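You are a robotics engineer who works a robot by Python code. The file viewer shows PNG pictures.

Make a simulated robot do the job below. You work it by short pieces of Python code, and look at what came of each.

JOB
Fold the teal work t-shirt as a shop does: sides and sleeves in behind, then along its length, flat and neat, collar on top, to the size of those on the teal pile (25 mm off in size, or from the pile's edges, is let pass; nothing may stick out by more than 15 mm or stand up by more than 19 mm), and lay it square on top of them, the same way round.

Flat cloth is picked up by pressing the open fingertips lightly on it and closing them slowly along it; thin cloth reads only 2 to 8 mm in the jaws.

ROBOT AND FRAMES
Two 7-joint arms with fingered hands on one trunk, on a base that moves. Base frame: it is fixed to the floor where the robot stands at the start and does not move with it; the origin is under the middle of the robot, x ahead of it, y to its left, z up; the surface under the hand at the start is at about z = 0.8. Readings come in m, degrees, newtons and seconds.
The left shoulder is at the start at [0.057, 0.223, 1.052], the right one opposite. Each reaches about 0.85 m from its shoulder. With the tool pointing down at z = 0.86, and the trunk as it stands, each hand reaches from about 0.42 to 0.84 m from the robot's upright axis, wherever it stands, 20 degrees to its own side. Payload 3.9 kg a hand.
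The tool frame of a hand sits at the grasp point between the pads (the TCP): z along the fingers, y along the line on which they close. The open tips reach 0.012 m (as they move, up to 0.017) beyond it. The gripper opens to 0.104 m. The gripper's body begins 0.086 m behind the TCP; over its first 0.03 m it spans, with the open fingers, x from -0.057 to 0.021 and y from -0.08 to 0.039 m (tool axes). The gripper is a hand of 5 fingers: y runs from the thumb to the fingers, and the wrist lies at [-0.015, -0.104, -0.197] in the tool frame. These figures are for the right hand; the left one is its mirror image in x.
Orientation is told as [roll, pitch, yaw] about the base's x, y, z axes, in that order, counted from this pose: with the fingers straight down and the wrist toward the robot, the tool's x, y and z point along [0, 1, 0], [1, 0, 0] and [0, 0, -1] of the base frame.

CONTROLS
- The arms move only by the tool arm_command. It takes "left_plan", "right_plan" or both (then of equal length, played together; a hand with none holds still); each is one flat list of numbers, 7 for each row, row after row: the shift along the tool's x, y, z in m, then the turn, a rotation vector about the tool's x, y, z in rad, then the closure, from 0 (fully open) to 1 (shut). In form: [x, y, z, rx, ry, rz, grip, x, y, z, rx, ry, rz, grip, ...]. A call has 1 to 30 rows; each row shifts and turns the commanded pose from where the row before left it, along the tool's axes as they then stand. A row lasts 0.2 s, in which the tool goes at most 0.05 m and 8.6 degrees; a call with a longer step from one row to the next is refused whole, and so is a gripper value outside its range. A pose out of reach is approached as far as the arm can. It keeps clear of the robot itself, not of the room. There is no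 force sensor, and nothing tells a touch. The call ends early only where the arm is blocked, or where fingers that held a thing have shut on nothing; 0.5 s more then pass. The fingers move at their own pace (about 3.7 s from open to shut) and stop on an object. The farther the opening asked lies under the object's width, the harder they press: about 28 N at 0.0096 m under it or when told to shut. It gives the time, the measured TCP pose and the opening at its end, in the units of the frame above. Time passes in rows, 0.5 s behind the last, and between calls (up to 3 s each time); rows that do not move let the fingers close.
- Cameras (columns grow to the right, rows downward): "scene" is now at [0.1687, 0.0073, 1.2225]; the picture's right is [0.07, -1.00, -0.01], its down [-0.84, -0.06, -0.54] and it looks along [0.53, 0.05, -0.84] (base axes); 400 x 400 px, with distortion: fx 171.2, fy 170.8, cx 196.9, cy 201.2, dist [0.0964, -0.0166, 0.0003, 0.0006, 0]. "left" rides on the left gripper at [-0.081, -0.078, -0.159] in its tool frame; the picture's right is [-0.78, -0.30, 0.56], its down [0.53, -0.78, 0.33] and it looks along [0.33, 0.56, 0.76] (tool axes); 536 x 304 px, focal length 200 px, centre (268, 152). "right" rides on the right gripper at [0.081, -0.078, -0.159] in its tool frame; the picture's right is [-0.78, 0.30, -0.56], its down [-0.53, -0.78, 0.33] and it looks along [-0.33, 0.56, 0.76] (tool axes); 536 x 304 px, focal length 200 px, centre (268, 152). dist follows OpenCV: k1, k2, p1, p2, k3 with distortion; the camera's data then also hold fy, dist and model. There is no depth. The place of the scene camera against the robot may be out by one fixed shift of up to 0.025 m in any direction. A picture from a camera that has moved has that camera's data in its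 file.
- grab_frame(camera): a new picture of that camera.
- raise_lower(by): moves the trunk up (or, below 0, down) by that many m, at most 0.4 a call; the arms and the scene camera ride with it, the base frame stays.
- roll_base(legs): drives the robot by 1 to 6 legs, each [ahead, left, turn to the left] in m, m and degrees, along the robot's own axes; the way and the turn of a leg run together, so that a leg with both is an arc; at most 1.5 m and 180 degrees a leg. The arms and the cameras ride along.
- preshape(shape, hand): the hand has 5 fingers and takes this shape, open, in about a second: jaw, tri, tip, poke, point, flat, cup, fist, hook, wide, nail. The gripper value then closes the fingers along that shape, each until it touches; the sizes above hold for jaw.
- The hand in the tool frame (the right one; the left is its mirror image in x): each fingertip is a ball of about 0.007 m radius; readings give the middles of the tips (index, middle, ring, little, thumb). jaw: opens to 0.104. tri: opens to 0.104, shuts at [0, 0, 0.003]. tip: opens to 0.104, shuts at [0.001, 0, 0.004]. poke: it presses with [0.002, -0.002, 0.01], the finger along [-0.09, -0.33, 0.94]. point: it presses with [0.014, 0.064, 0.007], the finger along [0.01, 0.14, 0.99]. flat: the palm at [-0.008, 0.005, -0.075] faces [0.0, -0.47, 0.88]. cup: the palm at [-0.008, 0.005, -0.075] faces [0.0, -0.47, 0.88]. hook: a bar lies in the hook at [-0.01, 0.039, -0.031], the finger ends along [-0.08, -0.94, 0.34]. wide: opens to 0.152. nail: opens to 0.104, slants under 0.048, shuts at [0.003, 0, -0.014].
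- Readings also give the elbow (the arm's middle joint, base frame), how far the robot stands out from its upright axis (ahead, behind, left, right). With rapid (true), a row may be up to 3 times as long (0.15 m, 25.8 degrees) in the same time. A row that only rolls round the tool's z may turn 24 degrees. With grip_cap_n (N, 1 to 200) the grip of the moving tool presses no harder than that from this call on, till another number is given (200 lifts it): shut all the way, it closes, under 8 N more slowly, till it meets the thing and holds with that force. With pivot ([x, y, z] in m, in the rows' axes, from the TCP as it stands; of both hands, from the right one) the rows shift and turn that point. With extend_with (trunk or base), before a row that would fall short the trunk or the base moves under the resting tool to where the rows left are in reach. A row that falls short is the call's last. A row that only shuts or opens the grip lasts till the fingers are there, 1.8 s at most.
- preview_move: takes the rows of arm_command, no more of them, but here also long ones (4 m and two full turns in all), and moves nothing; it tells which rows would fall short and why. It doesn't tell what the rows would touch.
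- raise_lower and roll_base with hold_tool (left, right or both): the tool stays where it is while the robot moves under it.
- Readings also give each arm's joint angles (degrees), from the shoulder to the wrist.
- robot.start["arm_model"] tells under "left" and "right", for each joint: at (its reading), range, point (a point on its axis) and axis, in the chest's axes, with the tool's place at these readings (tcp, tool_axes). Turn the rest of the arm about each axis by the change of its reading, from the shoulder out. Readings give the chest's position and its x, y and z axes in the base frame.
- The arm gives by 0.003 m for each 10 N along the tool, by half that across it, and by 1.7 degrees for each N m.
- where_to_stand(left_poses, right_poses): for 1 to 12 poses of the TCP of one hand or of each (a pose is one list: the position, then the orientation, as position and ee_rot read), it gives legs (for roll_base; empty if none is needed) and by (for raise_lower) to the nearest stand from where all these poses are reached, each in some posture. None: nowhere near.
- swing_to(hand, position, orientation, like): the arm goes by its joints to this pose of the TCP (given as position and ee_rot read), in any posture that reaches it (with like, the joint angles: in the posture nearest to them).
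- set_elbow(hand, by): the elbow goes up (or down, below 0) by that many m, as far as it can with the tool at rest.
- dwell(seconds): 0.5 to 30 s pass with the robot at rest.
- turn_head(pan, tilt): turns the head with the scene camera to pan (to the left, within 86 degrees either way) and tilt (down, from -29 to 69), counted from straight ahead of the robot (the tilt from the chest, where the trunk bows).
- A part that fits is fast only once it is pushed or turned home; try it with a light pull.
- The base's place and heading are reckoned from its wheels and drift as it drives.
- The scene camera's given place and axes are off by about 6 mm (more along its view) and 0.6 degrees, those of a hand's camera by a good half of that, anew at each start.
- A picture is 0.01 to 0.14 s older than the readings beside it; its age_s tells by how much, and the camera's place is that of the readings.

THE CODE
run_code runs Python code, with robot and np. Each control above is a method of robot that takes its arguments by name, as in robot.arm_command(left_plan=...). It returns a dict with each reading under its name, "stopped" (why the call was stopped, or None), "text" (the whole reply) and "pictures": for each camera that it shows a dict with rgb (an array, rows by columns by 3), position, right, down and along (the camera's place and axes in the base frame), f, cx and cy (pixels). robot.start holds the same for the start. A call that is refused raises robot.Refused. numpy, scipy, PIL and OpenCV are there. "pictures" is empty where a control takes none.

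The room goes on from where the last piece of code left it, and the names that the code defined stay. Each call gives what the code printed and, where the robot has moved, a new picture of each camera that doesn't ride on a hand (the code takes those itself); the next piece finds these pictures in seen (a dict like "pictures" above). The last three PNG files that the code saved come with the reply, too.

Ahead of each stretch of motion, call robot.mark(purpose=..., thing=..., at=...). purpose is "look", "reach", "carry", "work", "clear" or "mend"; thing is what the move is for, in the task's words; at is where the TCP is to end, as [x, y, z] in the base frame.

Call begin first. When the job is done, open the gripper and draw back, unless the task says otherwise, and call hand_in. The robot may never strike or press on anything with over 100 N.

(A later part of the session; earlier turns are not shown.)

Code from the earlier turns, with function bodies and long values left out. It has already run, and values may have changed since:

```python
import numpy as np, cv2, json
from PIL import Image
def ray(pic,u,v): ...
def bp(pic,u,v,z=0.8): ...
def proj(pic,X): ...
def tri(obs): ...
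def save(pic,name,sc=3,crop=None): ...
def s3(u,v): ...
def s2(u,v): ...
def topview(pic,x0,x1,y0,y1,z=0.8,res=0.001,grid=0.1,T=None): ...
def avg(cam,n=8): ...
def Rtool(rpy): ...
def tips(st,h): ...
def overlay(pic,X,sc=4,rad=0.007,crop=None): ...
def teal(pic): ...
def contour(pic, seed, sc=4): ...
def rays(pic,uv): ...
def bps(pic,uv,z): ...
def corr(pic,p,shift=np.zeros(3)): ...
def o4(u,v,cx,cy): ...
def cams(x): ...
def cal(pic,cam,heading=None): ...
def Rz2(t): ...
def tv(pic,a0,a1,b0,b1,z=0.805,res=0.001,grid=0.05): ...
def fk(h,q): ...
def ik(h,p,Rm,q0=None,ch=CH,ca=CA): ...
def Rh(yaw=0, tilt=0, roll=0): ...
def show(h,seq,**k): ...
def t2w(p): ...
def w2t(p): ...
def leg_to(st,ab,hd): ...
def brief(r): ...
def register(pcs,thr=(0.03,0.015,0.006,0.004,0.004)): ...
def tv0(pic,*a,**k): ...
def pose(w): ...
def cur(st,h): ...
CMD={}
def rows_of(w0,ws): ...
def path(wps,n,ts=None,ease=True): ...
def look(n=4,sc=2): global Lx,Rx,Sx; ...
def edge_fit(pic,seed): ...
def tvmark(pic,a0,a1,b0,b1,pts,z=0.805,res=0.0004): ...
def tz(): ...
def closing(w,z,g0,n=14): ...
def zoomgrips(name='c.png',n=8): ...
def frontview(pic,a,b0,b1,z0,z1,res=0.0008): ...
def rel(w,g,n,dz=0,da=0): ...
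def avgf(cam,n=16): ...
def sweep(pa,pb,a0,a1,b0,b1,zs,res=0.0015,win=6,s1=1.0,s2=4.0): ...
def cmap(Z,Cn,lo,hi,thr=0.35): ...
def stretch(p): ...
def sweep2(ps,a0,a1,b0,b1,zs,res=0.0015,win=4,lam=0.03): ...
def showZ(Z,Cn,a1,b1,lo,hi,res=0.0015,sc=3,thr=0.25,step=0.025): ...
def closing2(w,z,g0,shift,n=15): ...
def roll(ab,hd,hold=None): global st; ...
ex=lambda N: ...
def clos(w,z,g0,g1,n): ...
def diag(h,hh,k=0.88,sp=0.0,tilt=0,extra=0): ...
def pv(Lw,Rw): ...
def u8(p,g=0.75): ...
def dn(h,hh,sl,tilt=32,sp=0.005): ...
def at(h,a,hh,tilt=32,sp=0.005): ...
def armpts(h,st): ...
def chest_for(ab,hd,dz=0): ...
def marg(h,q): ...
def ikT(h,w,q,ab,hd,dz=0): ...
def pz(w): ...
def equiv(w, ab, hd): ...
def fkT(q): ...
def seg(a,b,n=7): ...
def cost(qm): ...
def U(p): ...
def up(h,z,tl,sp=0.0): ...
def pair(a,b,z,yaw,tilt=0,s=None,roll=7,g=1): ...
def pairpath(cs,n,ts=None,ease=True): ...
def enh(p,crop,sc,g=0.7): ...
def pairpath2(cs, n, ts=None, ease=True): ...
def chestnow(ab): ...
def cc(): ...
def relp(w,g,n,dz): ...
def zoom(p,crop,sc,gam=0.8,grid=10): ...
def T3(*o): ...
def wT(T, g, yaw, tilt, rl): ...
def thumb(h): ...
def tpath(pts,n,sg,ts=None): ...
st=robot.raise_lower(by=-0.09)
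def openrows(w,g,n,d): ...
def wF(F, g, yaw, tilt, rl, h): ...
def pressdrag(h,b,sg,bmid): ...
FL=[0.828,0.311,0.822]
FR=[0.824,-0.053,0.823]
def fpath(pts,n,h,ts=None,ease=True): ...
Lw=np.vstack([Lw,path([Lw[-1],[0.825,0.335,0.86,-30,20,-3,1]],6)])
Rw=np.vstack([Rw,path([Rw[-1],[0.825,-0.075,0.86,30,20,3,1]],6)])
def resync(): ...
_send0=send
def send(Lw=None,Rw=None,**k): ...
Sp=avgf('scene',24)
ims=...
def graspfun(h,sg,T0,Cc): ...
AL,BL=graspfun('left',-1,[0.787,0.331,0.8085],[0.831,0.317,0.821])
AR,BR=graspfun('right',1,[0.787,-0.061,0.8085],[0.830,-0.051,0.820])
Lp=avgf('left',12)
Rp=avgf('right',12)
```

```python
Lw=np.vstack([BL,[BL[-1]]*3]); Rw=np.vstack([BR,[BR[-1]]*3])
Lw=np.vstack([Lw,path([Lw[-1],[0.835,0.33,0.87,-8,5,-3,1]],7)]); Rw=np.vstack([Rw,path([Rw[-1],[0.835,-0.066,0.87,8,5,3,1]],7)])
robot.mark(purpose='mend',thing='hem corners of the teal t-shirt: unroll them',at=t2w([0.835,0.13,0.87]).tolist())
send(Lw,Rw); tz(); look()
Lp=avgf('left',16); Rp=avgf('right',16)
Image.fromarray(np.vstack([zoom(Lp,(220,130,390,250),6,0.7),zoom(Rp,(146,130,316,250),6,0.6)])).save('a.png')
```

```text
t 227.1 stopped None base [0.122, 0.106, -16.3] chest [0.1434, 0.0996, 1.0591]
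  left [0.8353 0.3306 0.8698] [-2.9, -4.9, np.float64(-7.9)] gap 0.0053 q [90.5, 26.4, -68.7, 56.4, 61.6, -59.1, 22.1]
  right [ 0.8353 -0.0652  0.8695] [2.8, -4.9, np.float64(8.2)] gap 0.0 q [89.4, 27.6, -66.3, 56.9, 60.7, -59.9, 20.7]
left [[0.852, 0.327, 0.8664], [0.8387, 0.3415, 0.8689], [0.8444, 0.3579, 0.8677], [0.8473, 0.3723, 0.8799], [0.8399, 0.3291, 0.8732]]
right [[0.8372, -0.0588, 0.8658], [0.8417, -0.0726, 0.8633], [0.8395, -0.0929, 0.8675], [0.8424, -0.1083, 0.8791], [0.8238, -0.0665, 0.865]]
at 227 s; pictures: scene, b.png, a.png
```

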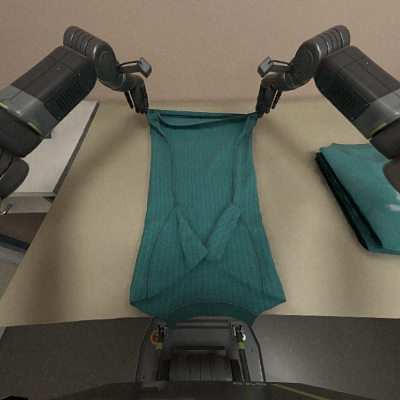

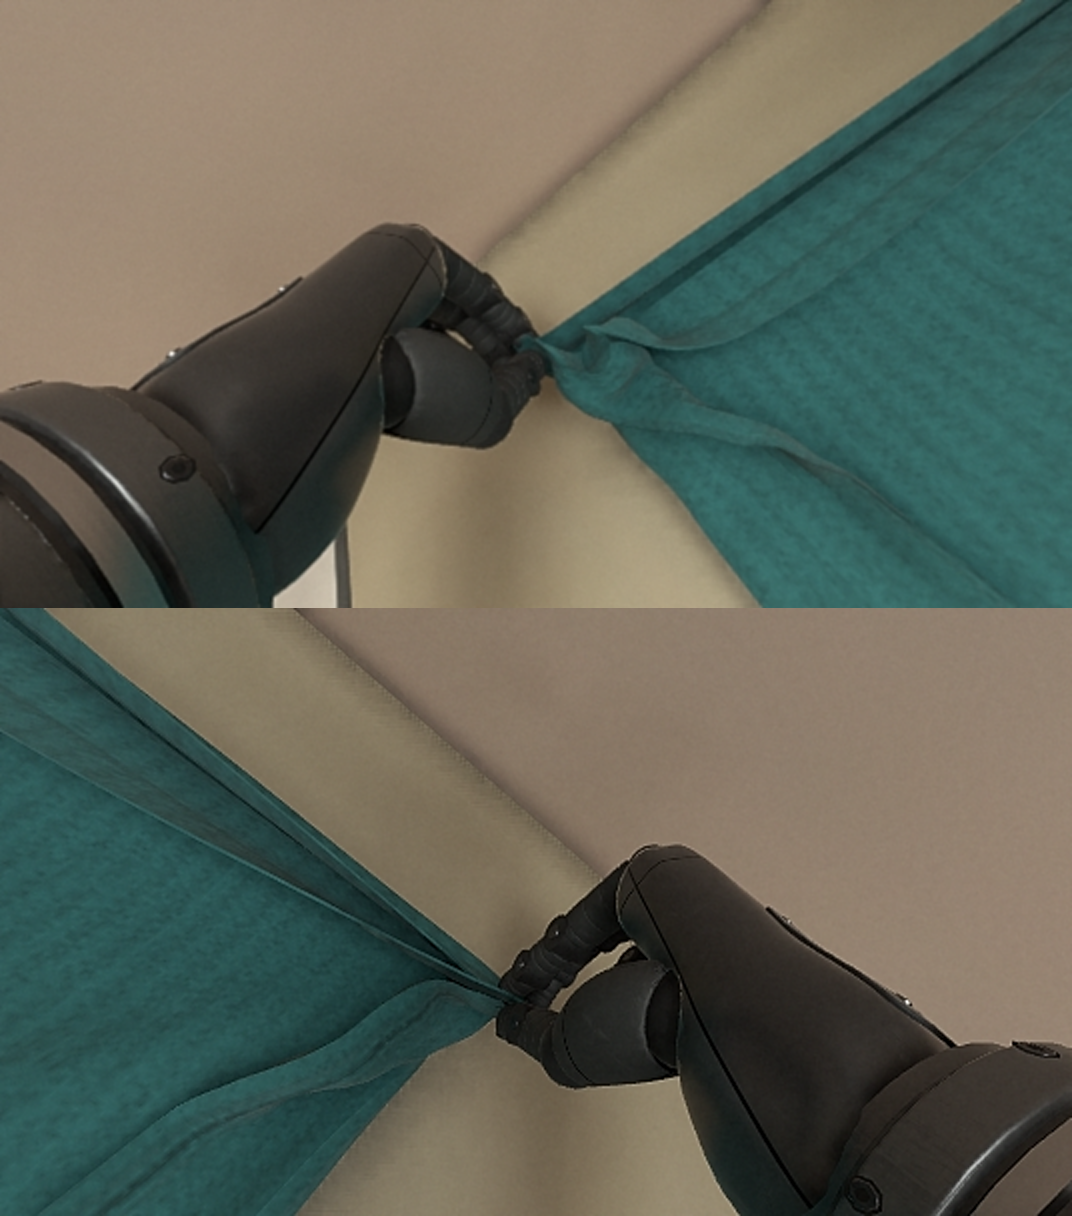

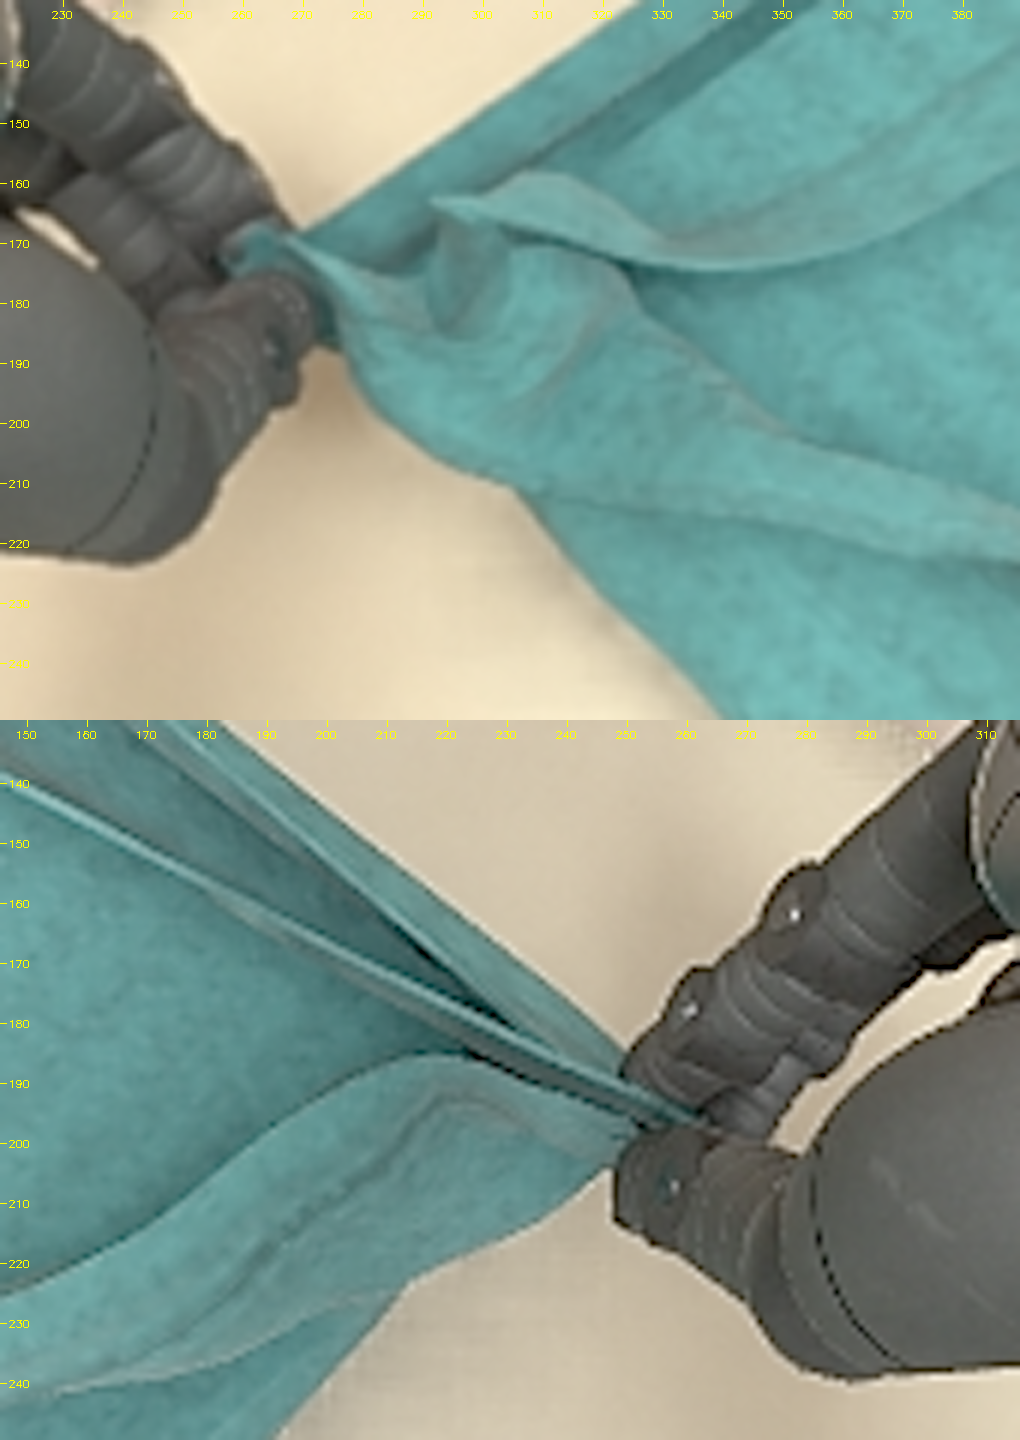

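```python
Lw=path([CMD['left'],[0.865,0.329,0.872,-5,5,-3,1],[0.895,0.329,0.835,0,6,-3,1]],10); Rw=path([CMD['right'],[0.865,-0.065,0.872,5,5,3,1],[0.895,-0.065,0.835,0,6,3,1]],10)
t_=pv(Lw,Rw); print(t_)
if t_.startswith('every'):
    robot.mark(purpose='mend',thing='hem of the teal t-shirt: lay it out flat',at=t2w([0.895,0.13,0.835]).tolist())
    send(Lw,Rw); look()
    Sp=avgf('scene',16); Image.fromarray(tv(U(Sp),0.15,1.0,-0.2,0.45,z=0.81,res=0.0008)).save('c.png')
```

```text
every row is in reach
t 230.4 stopped None base [0.122, 0.106, -16.3] chest [0.1436, 0.0993, 1.0591]
  left [0.8964 0.3296 0.8341] [-2.9, -6.1, np.float64(-0.1)] gap 0.005 q [92.8, 8.1, -67.0, 19.9, 61.0, -48.1, 13.0]
  right [ 0.8944 -0.0656  0.8361] [3.1, -5.8, np.float64(0.1)] gap 0.0 q [91.9, 11.1, -65.1, 23.9, 59.2, -49.7, 13.9]
at 231 s; pictures: scene, a.png, b.png, c.png
```

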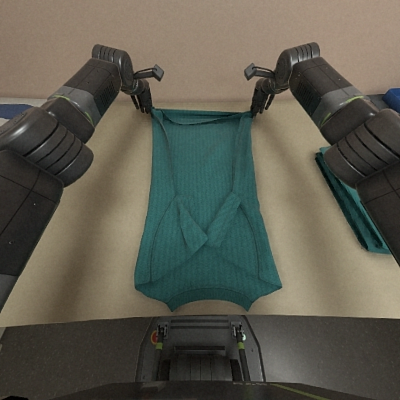

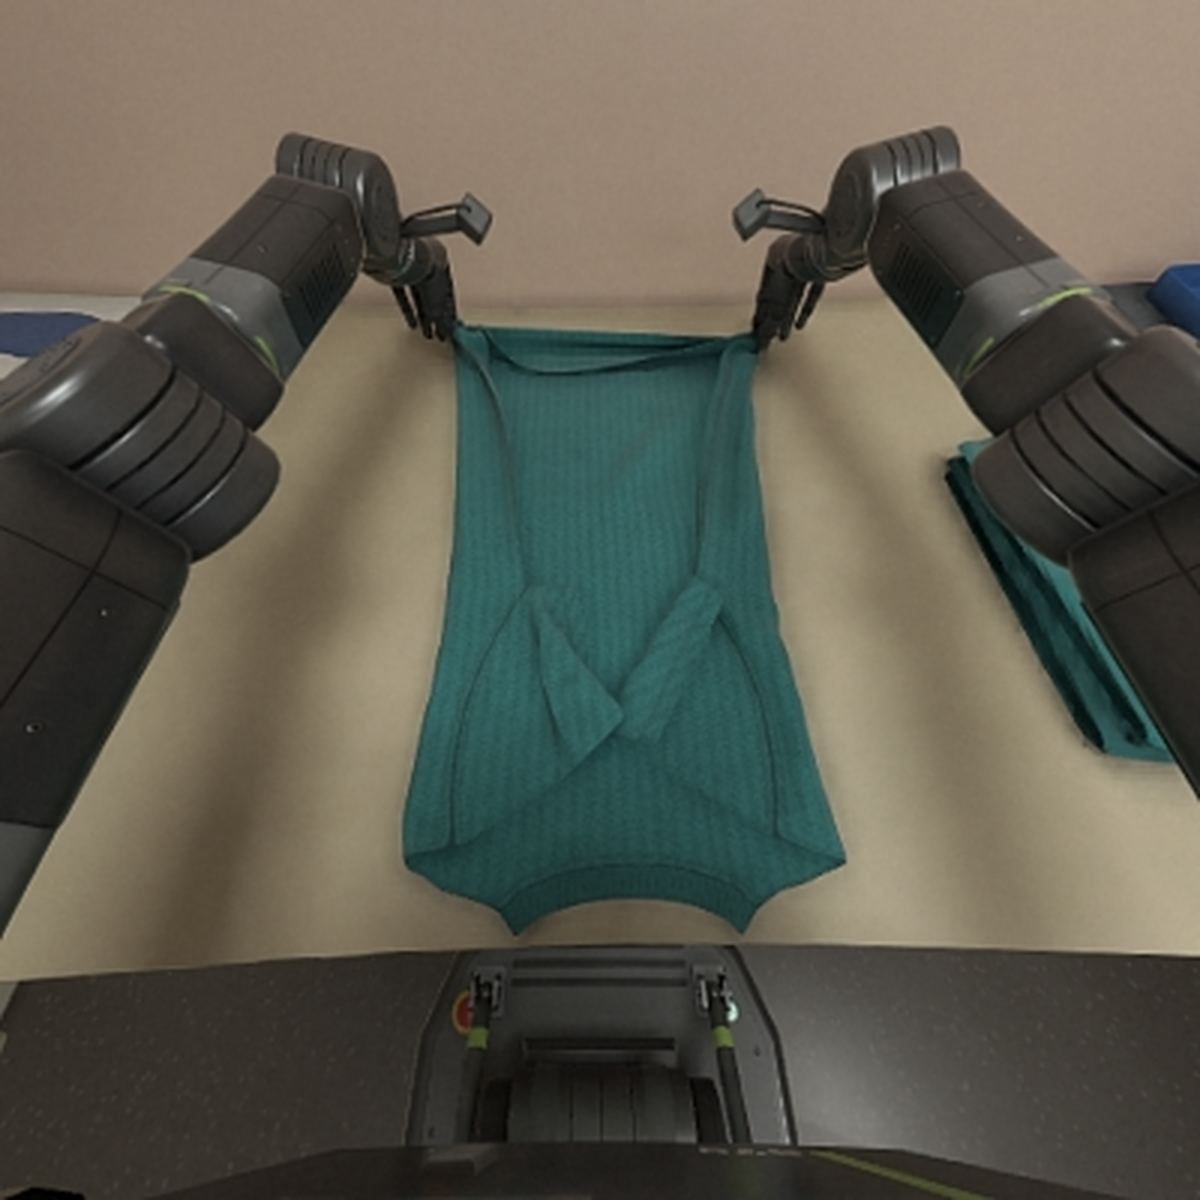

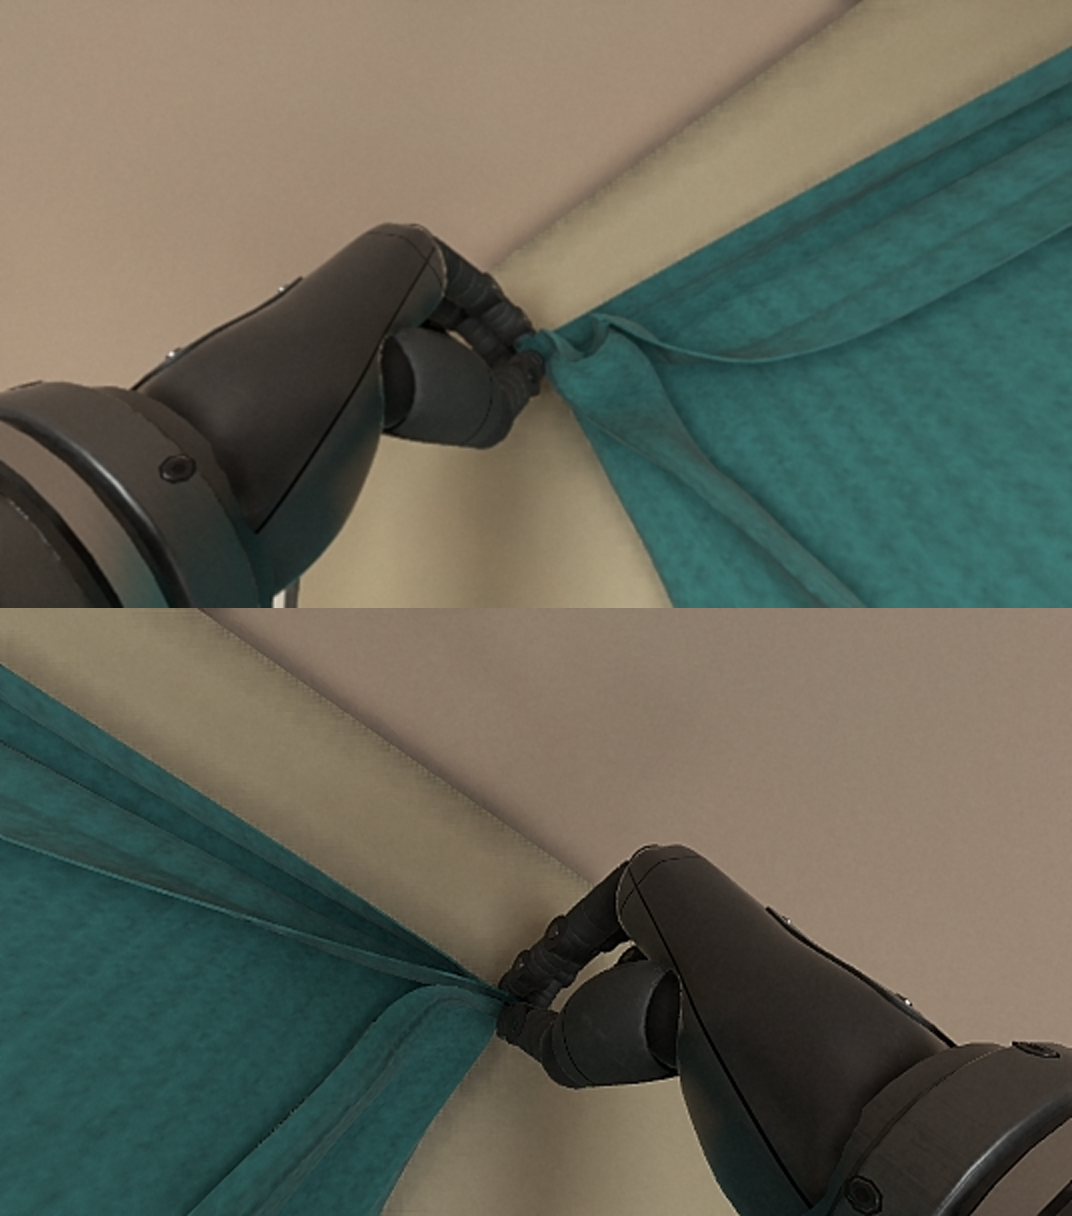

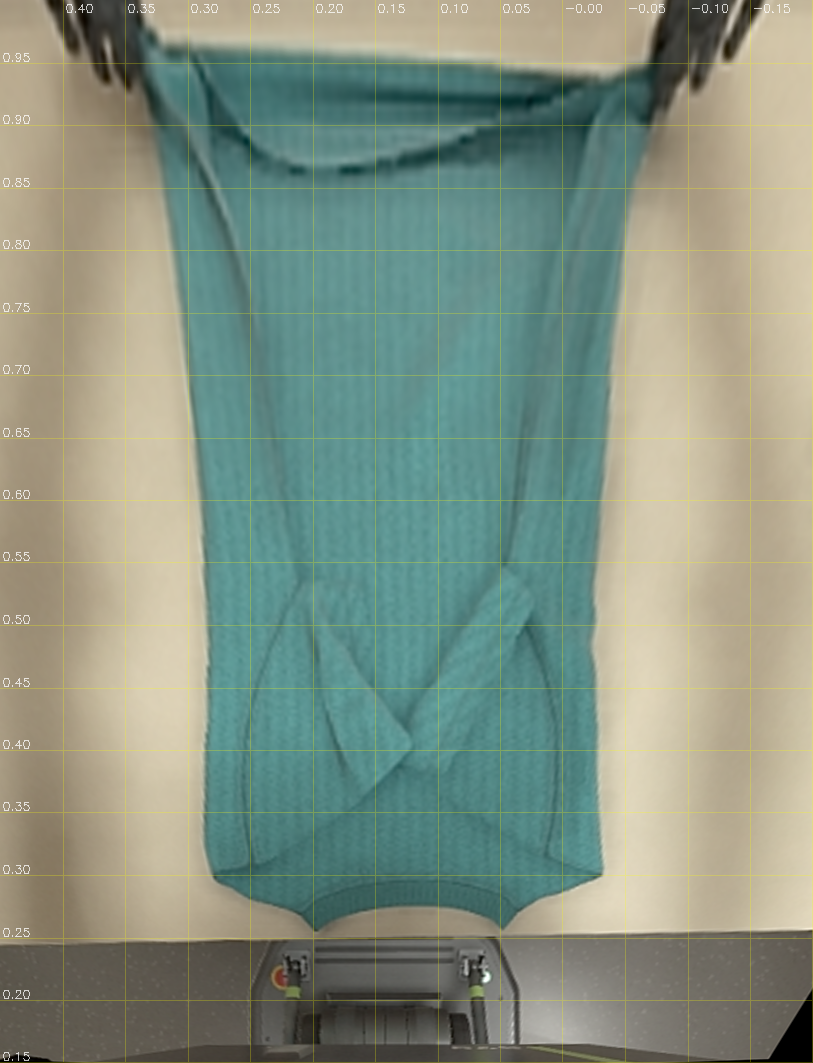

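```python
L0_=path([CMD['left'],[0.903,0.329,0.817,0,11,-3,1]],4); R0_=path([CMD['right'],[0.903,-0.065,0.817,0,11,3,1]],4)
L1=openrows(L0_[-1],0.4,10,[0.003,0.004,0.002]); R1=openrows(R0_[-1],0.4,10,[0.003,-0.004,0.002])
L2=path([L1[-1],[0.903,0.36,0.83,0,14,-3,0.4],[0.88,0.375,0.885,0,12,-3,0.4]],9); R2=path([R1[-1],[0.903,-0.096,0.83,0,14,3,0.4],[0.88,-0.11,0.885,0,12,3,0.4]],9)
Lw=np.vstack([L0_,L1,L2]); Rw=np.vstack([R0_,R1,R2])
t_=pv(Lw,Rw); print(t_)
if t_.startswith('every'):
    robot.mark(purpose='clear',thing='hem corners of the teal t-shirt',at=t2w([0.88,0.133,0.885]).tolist())
    send(Lw,Rw); look()
    Lp=avgf('left',16); Rp=avgf('right',16); Sp=avgf('scene',16)
    Image.fromarray(np.vstack([zoom(Lp,(280,110,450,240),6,0.7),zoom(Rp,(86,110,256,240),6,0.6)])).save('a.png')
    Image.fromarray(tv(U(Sp),0.15,1.0,-0.2,0.45,z=0.81,res=0.0008)).save('c.png')
```

```text
every row is in reach
t 238.2 stopped None base [0.122, 0.106, -16.3] chest [0.1435, 0.0997, 1.0594]
  left [0.8793 0.3759 0.8855] [-3.1, -12.0, np.float64(-0.1)] gap 0.0609 q [91.9, 25.3, -69.2, 47.6, 57.2, -51.1, 24.9]
  right [ 0.8797 -0.1088  0.8859] [2.9, -12.1, np.float64(0.3)] gap 0.0605 q [91.0, 26.3, -66.8, 48.0, 56.1, -51.8, 23.5]
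at 238 s; pictures: scene, b.png, a.png, c.png
```

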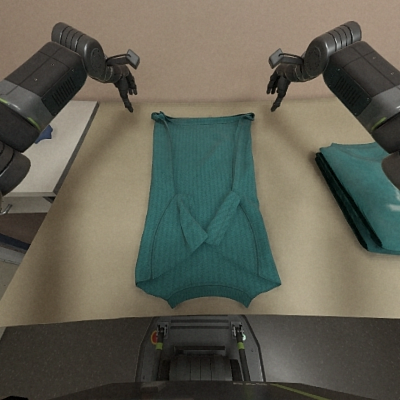

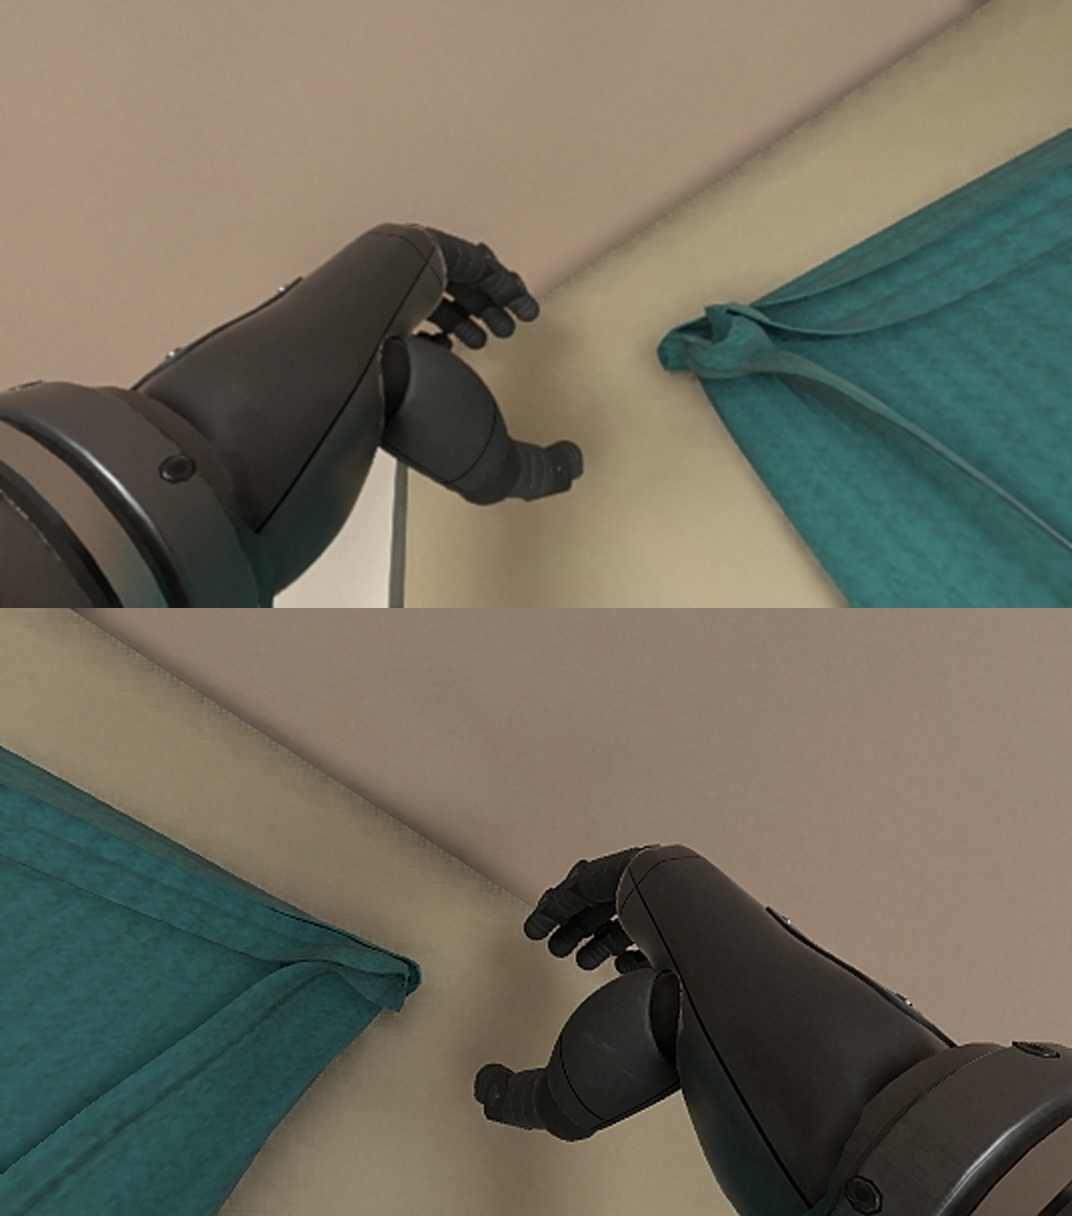

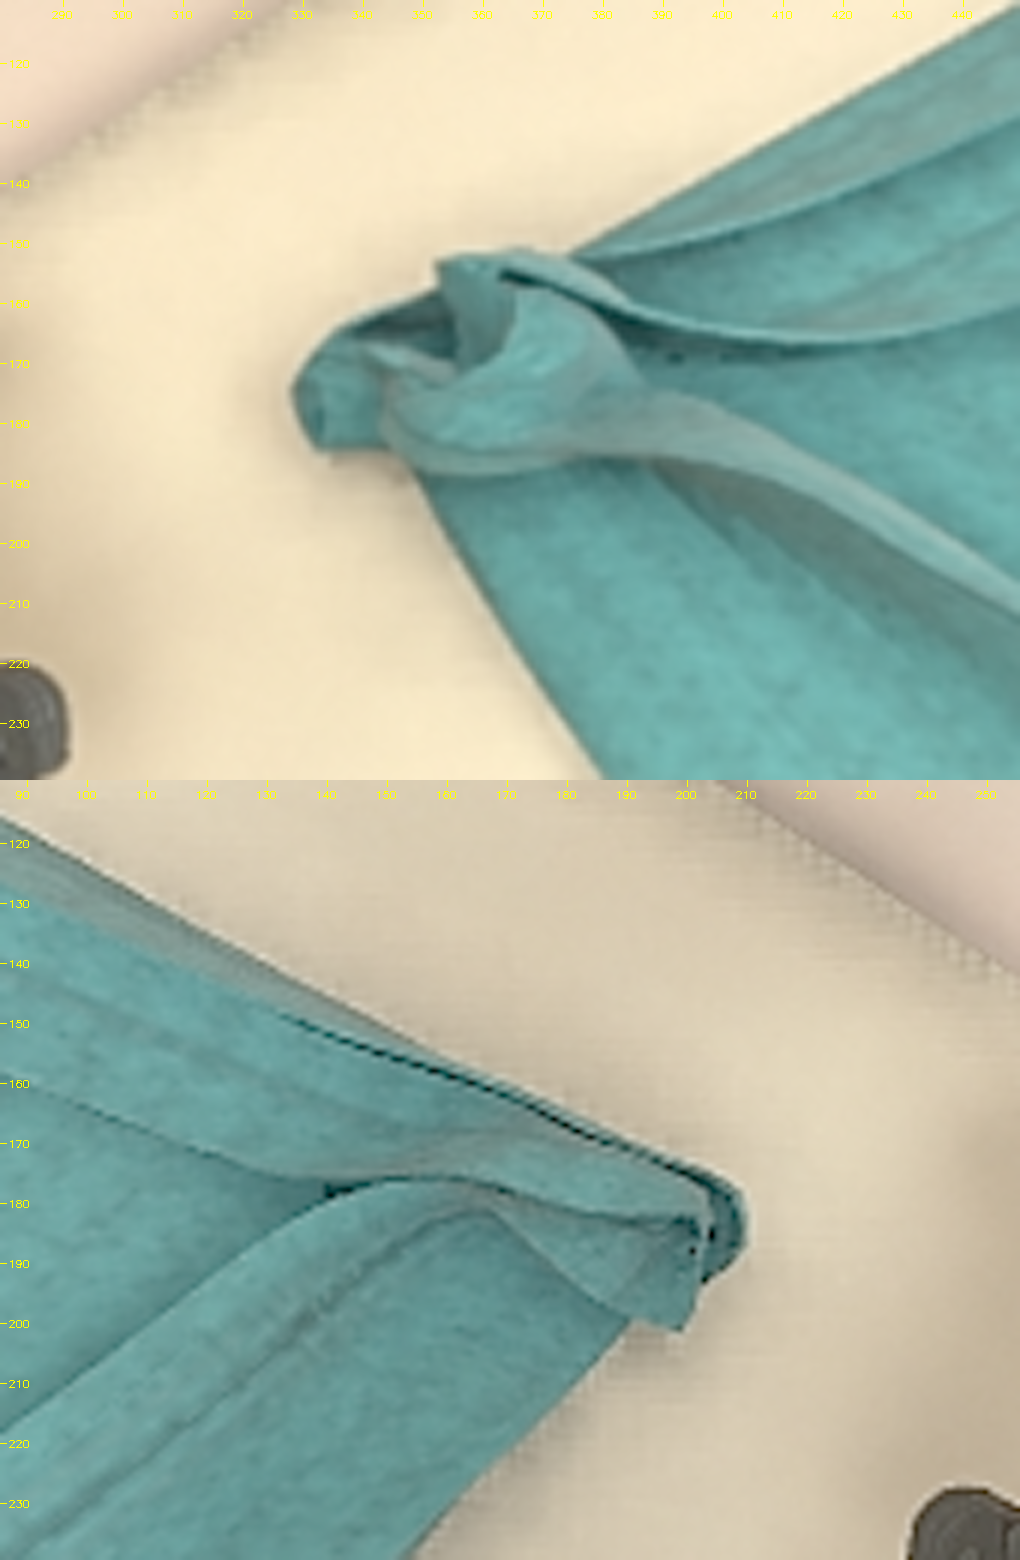

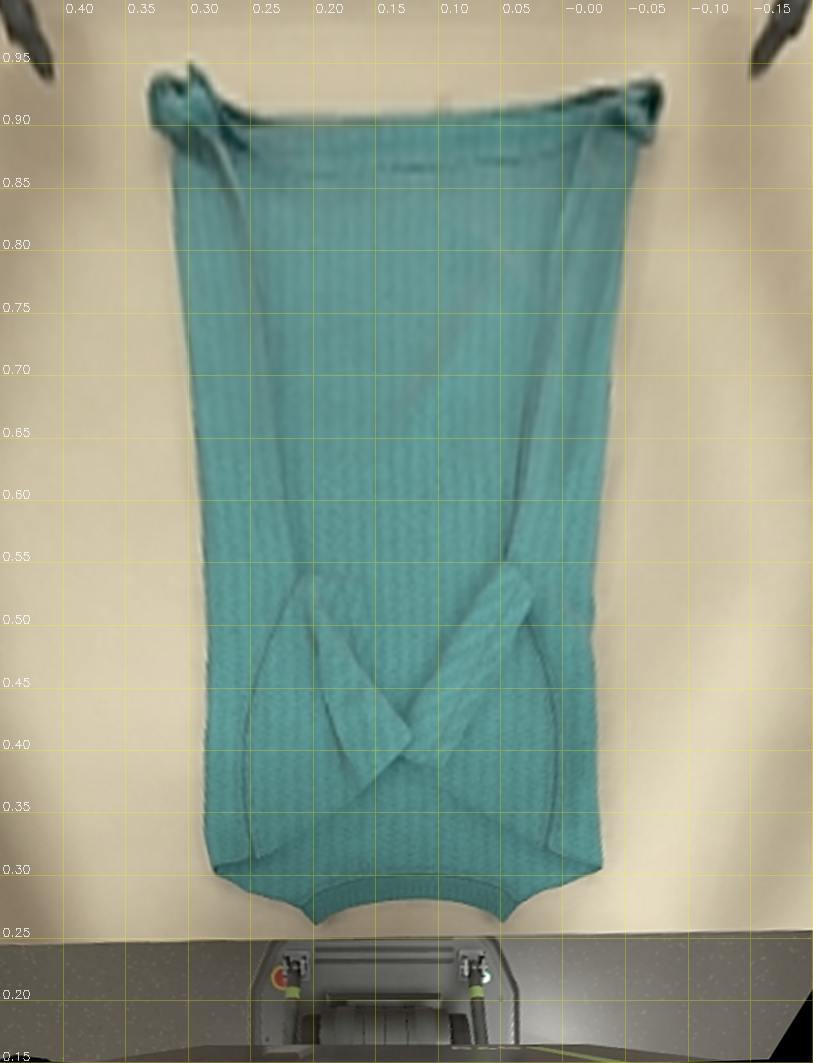

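```python
aP,tl=0.62,-20
def pressdrag(h,b,sg,bmid,d):
    f=lambda a,z:wF([a,b,z],0.6,0,tl,sg*5,h)
    return np.vstack([path([CMD[h],[0.74,bmid,0.895,0,-3,sg*5,0.5],f(aP+0.012,0.85),f(aP,0.8105)],13),path([f(aP,0.8105),f(aP-d,0.8105)],7),path([f(aP-d,0.8105),f(aP-d+0.003,0.84),[0.68,(b+bmid)/2,0.872,0,-3,sg*3,0.75],[0.775,bmid,0.862,0,4,sg*3,0.85]],10)])
Lw=pressdrag('left',0.266,-1,0.295,0.068); Rw=pressdrag('right',-0.002,1,-0.035,0.068)
t_=pv(Lw,Rw); print(t_)
if t_.startswith('every'):
    robot.mark(purpose='mend',thing='teal t-shirt: slide it away from the wall',at=t2w([0.775,0.13,0.862]).tolist())
    send(Lw,Rw); look()
    Lp=avgf('left',16); Rp=avgf('right',16); Sp=avgf('scene',16)
    ims=[tv(U(p),0.70,0.92,-0.12,0.36,z=0.815,res=0.0005) for p in (Lp,Rp)]
    Image.fromarray(np.vstack(ims)).save('a.png')
    Image.fromarray(tv(U(Sp),0.15,1.0,-0.2,0.45,z=0.81,res=0.0008)).save('c.png')
```

```text
every row is in reach
t 244.7 stopped None base [0.122, 0.106, -16.3] chest [0.1427, 0.0999, 1.0603]
  left [0.7734 0.2959 0.8623] [-2.8, -3.7, np.float64(-0.1)] gap 0.0153 q [89.2, 31.6, -73.3, 78.4, 51.6, -68.4, 48.4]
  right [ 0.7743 -0.0345  0.8628] [2.9, -3.7, np.float64(0.3)] gap 0.0166 q [87.8, 33.3, -71.0, 78.8, 51.6, -68.6, 46.3]
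at 245 s; pictures: scene, b.png, a.png, c.png
```

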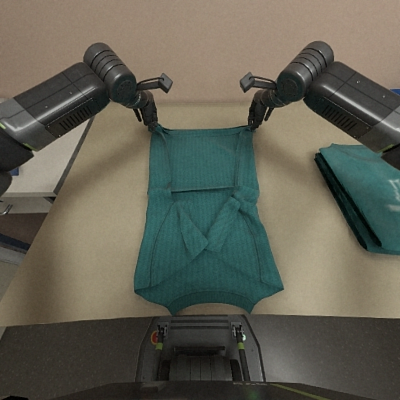

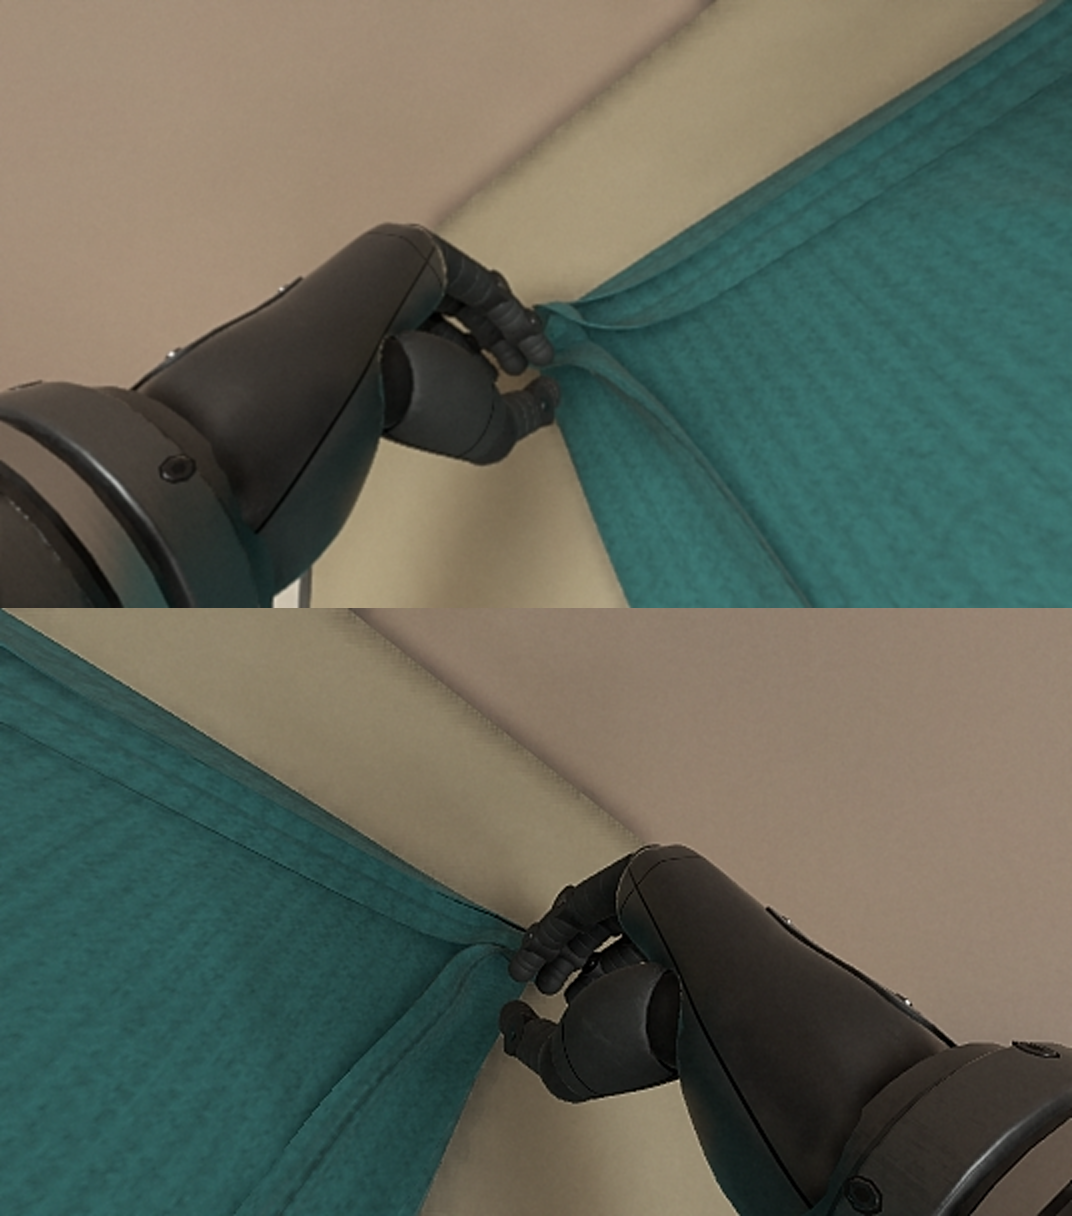

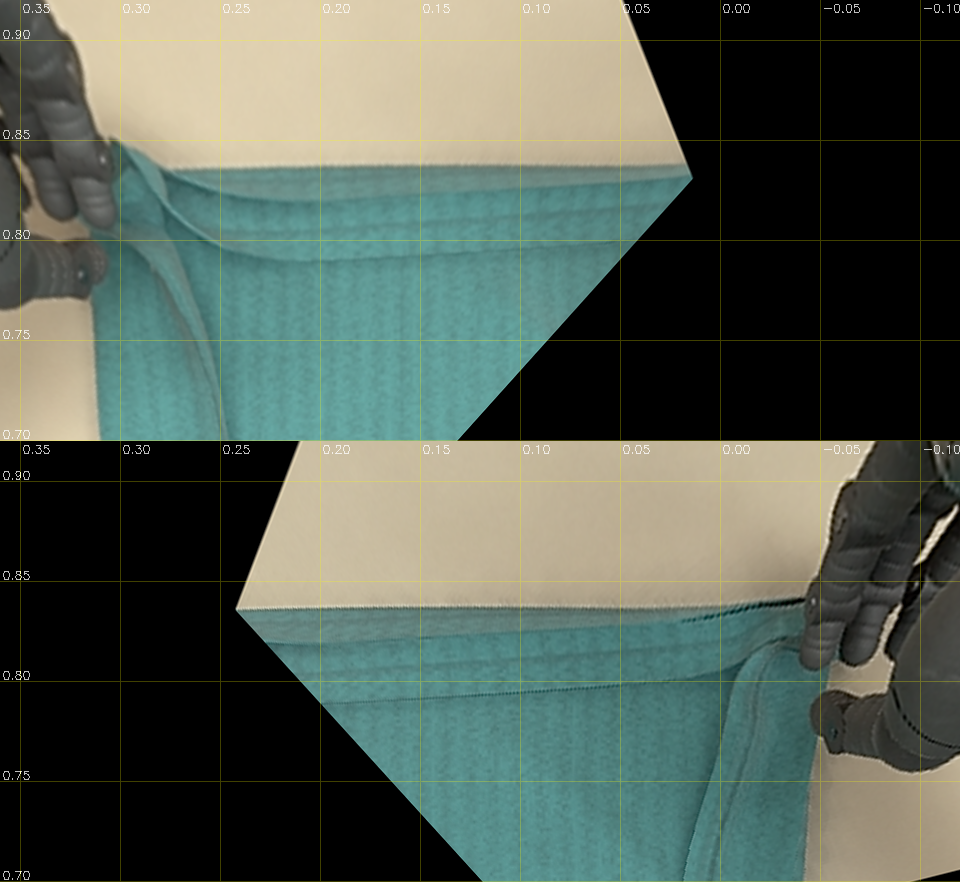

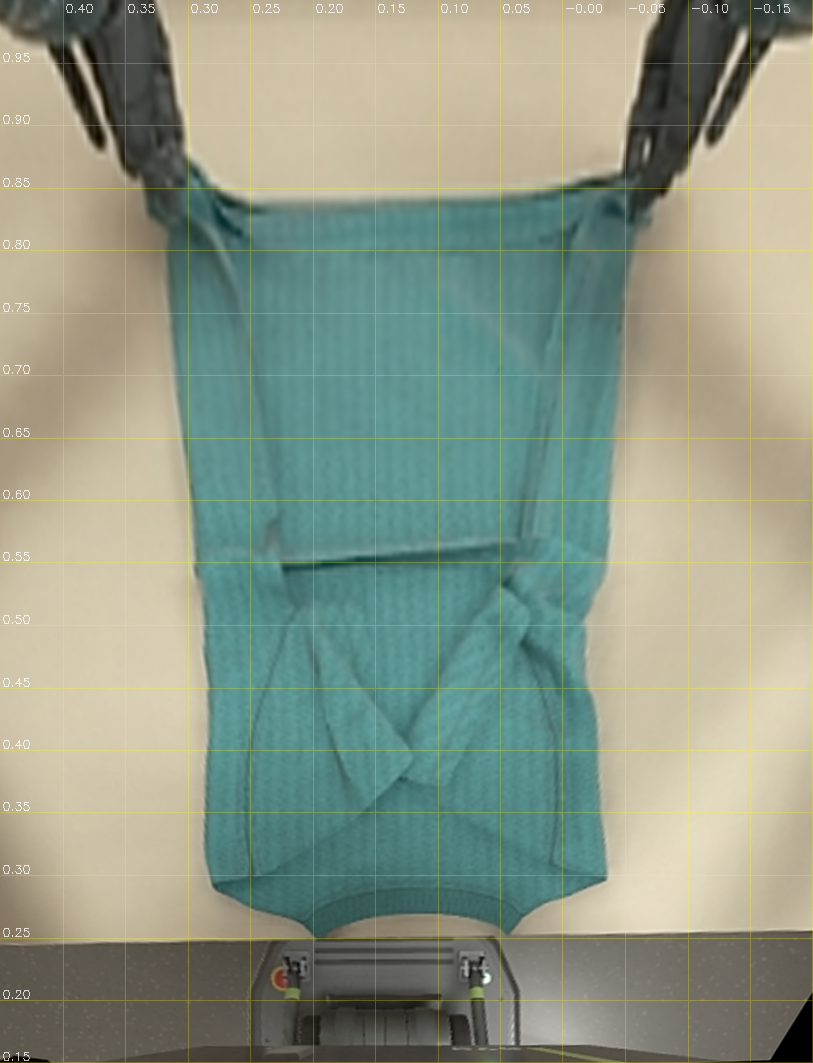

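```python
def spread(h,T,sg,tilt=2.5,g0=0.87,n=14,yaw=0):
    w0=wT(T,g0,yaw,tilt,sg*3)
    A=path([CMD[h],w0+[-0.002,0,0.018,0,0,0,0],w0],6)
    B=np.array([wT(T,g,yaw,tilt,sg*3) for g in np.linspace(g0,0,n+1)[1:]]+[wT(T,0,yaw,tilt,sg*3)]*3)
    return np.vstack([A,B])
Lw=spread('left',[0.757,0.296,0.8105],-1); Rw=spread('right',[0.762,-0.030,0.8105],1)
t_=pv(Lw,Rw); print(t_)
if t_.startswith('every'):
    robot.mark(purpose='mend',thing='hem cuffs of the teal t-shirt: stroke them open',at=t2w([0.82,0.13,0.816]).tolist())
    send(Lw,Rw); tz(); look()
    Lp=avgf('left',16); Rp=avgf('right',16); Sp=avgf('scene',16)
    ims=[tv(U(p),0.70,0.92,-0.12,0.36,z=0.815,res=0.0005) for p in (Lp,Rp)]
    Image.fromarray(np.vstack(ims)).save('a.png')
```

```text
every row is in reach
t 249.8 stopped None base [0.122, 0.106, -16.3] chest [0.143, 0.0998, 1.0596]
  left [0.8149 0.2975 0.8164] [-2.8, -2.5, np.float64(-0.1)] gap 0.0976 q [87.2, 24.7, -74.3, 62.1, 52.7, -60.6, 41.2]
  right [ 0.8206 -0.0299  0.8163] [3.0, -2.5, np.float64(0.2)] gap 0.0998 q [85.7, 24.7, -70.6, 60.6, 51.6, -61.1, 38.4]
left [[0.8729, 0.2915, 0.8165], [0.8747, 0.3082, 0.8142], [0.8754, 0.3255, 0.8177], [0.871, 0.3418, 0.8359], [0.7539, 0.2973, 0.8133]]
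right [[0.8793, -0.0239, 0.8162], [0.8801, -0.0407, 0.8138], [0.8802, -0.0579, 0.8173], [0.8773, -0.073, 0.8357], [0.7622, -0.0301, 0.8136]]
at 250 s; pictures: scene, b.png, a.png
```

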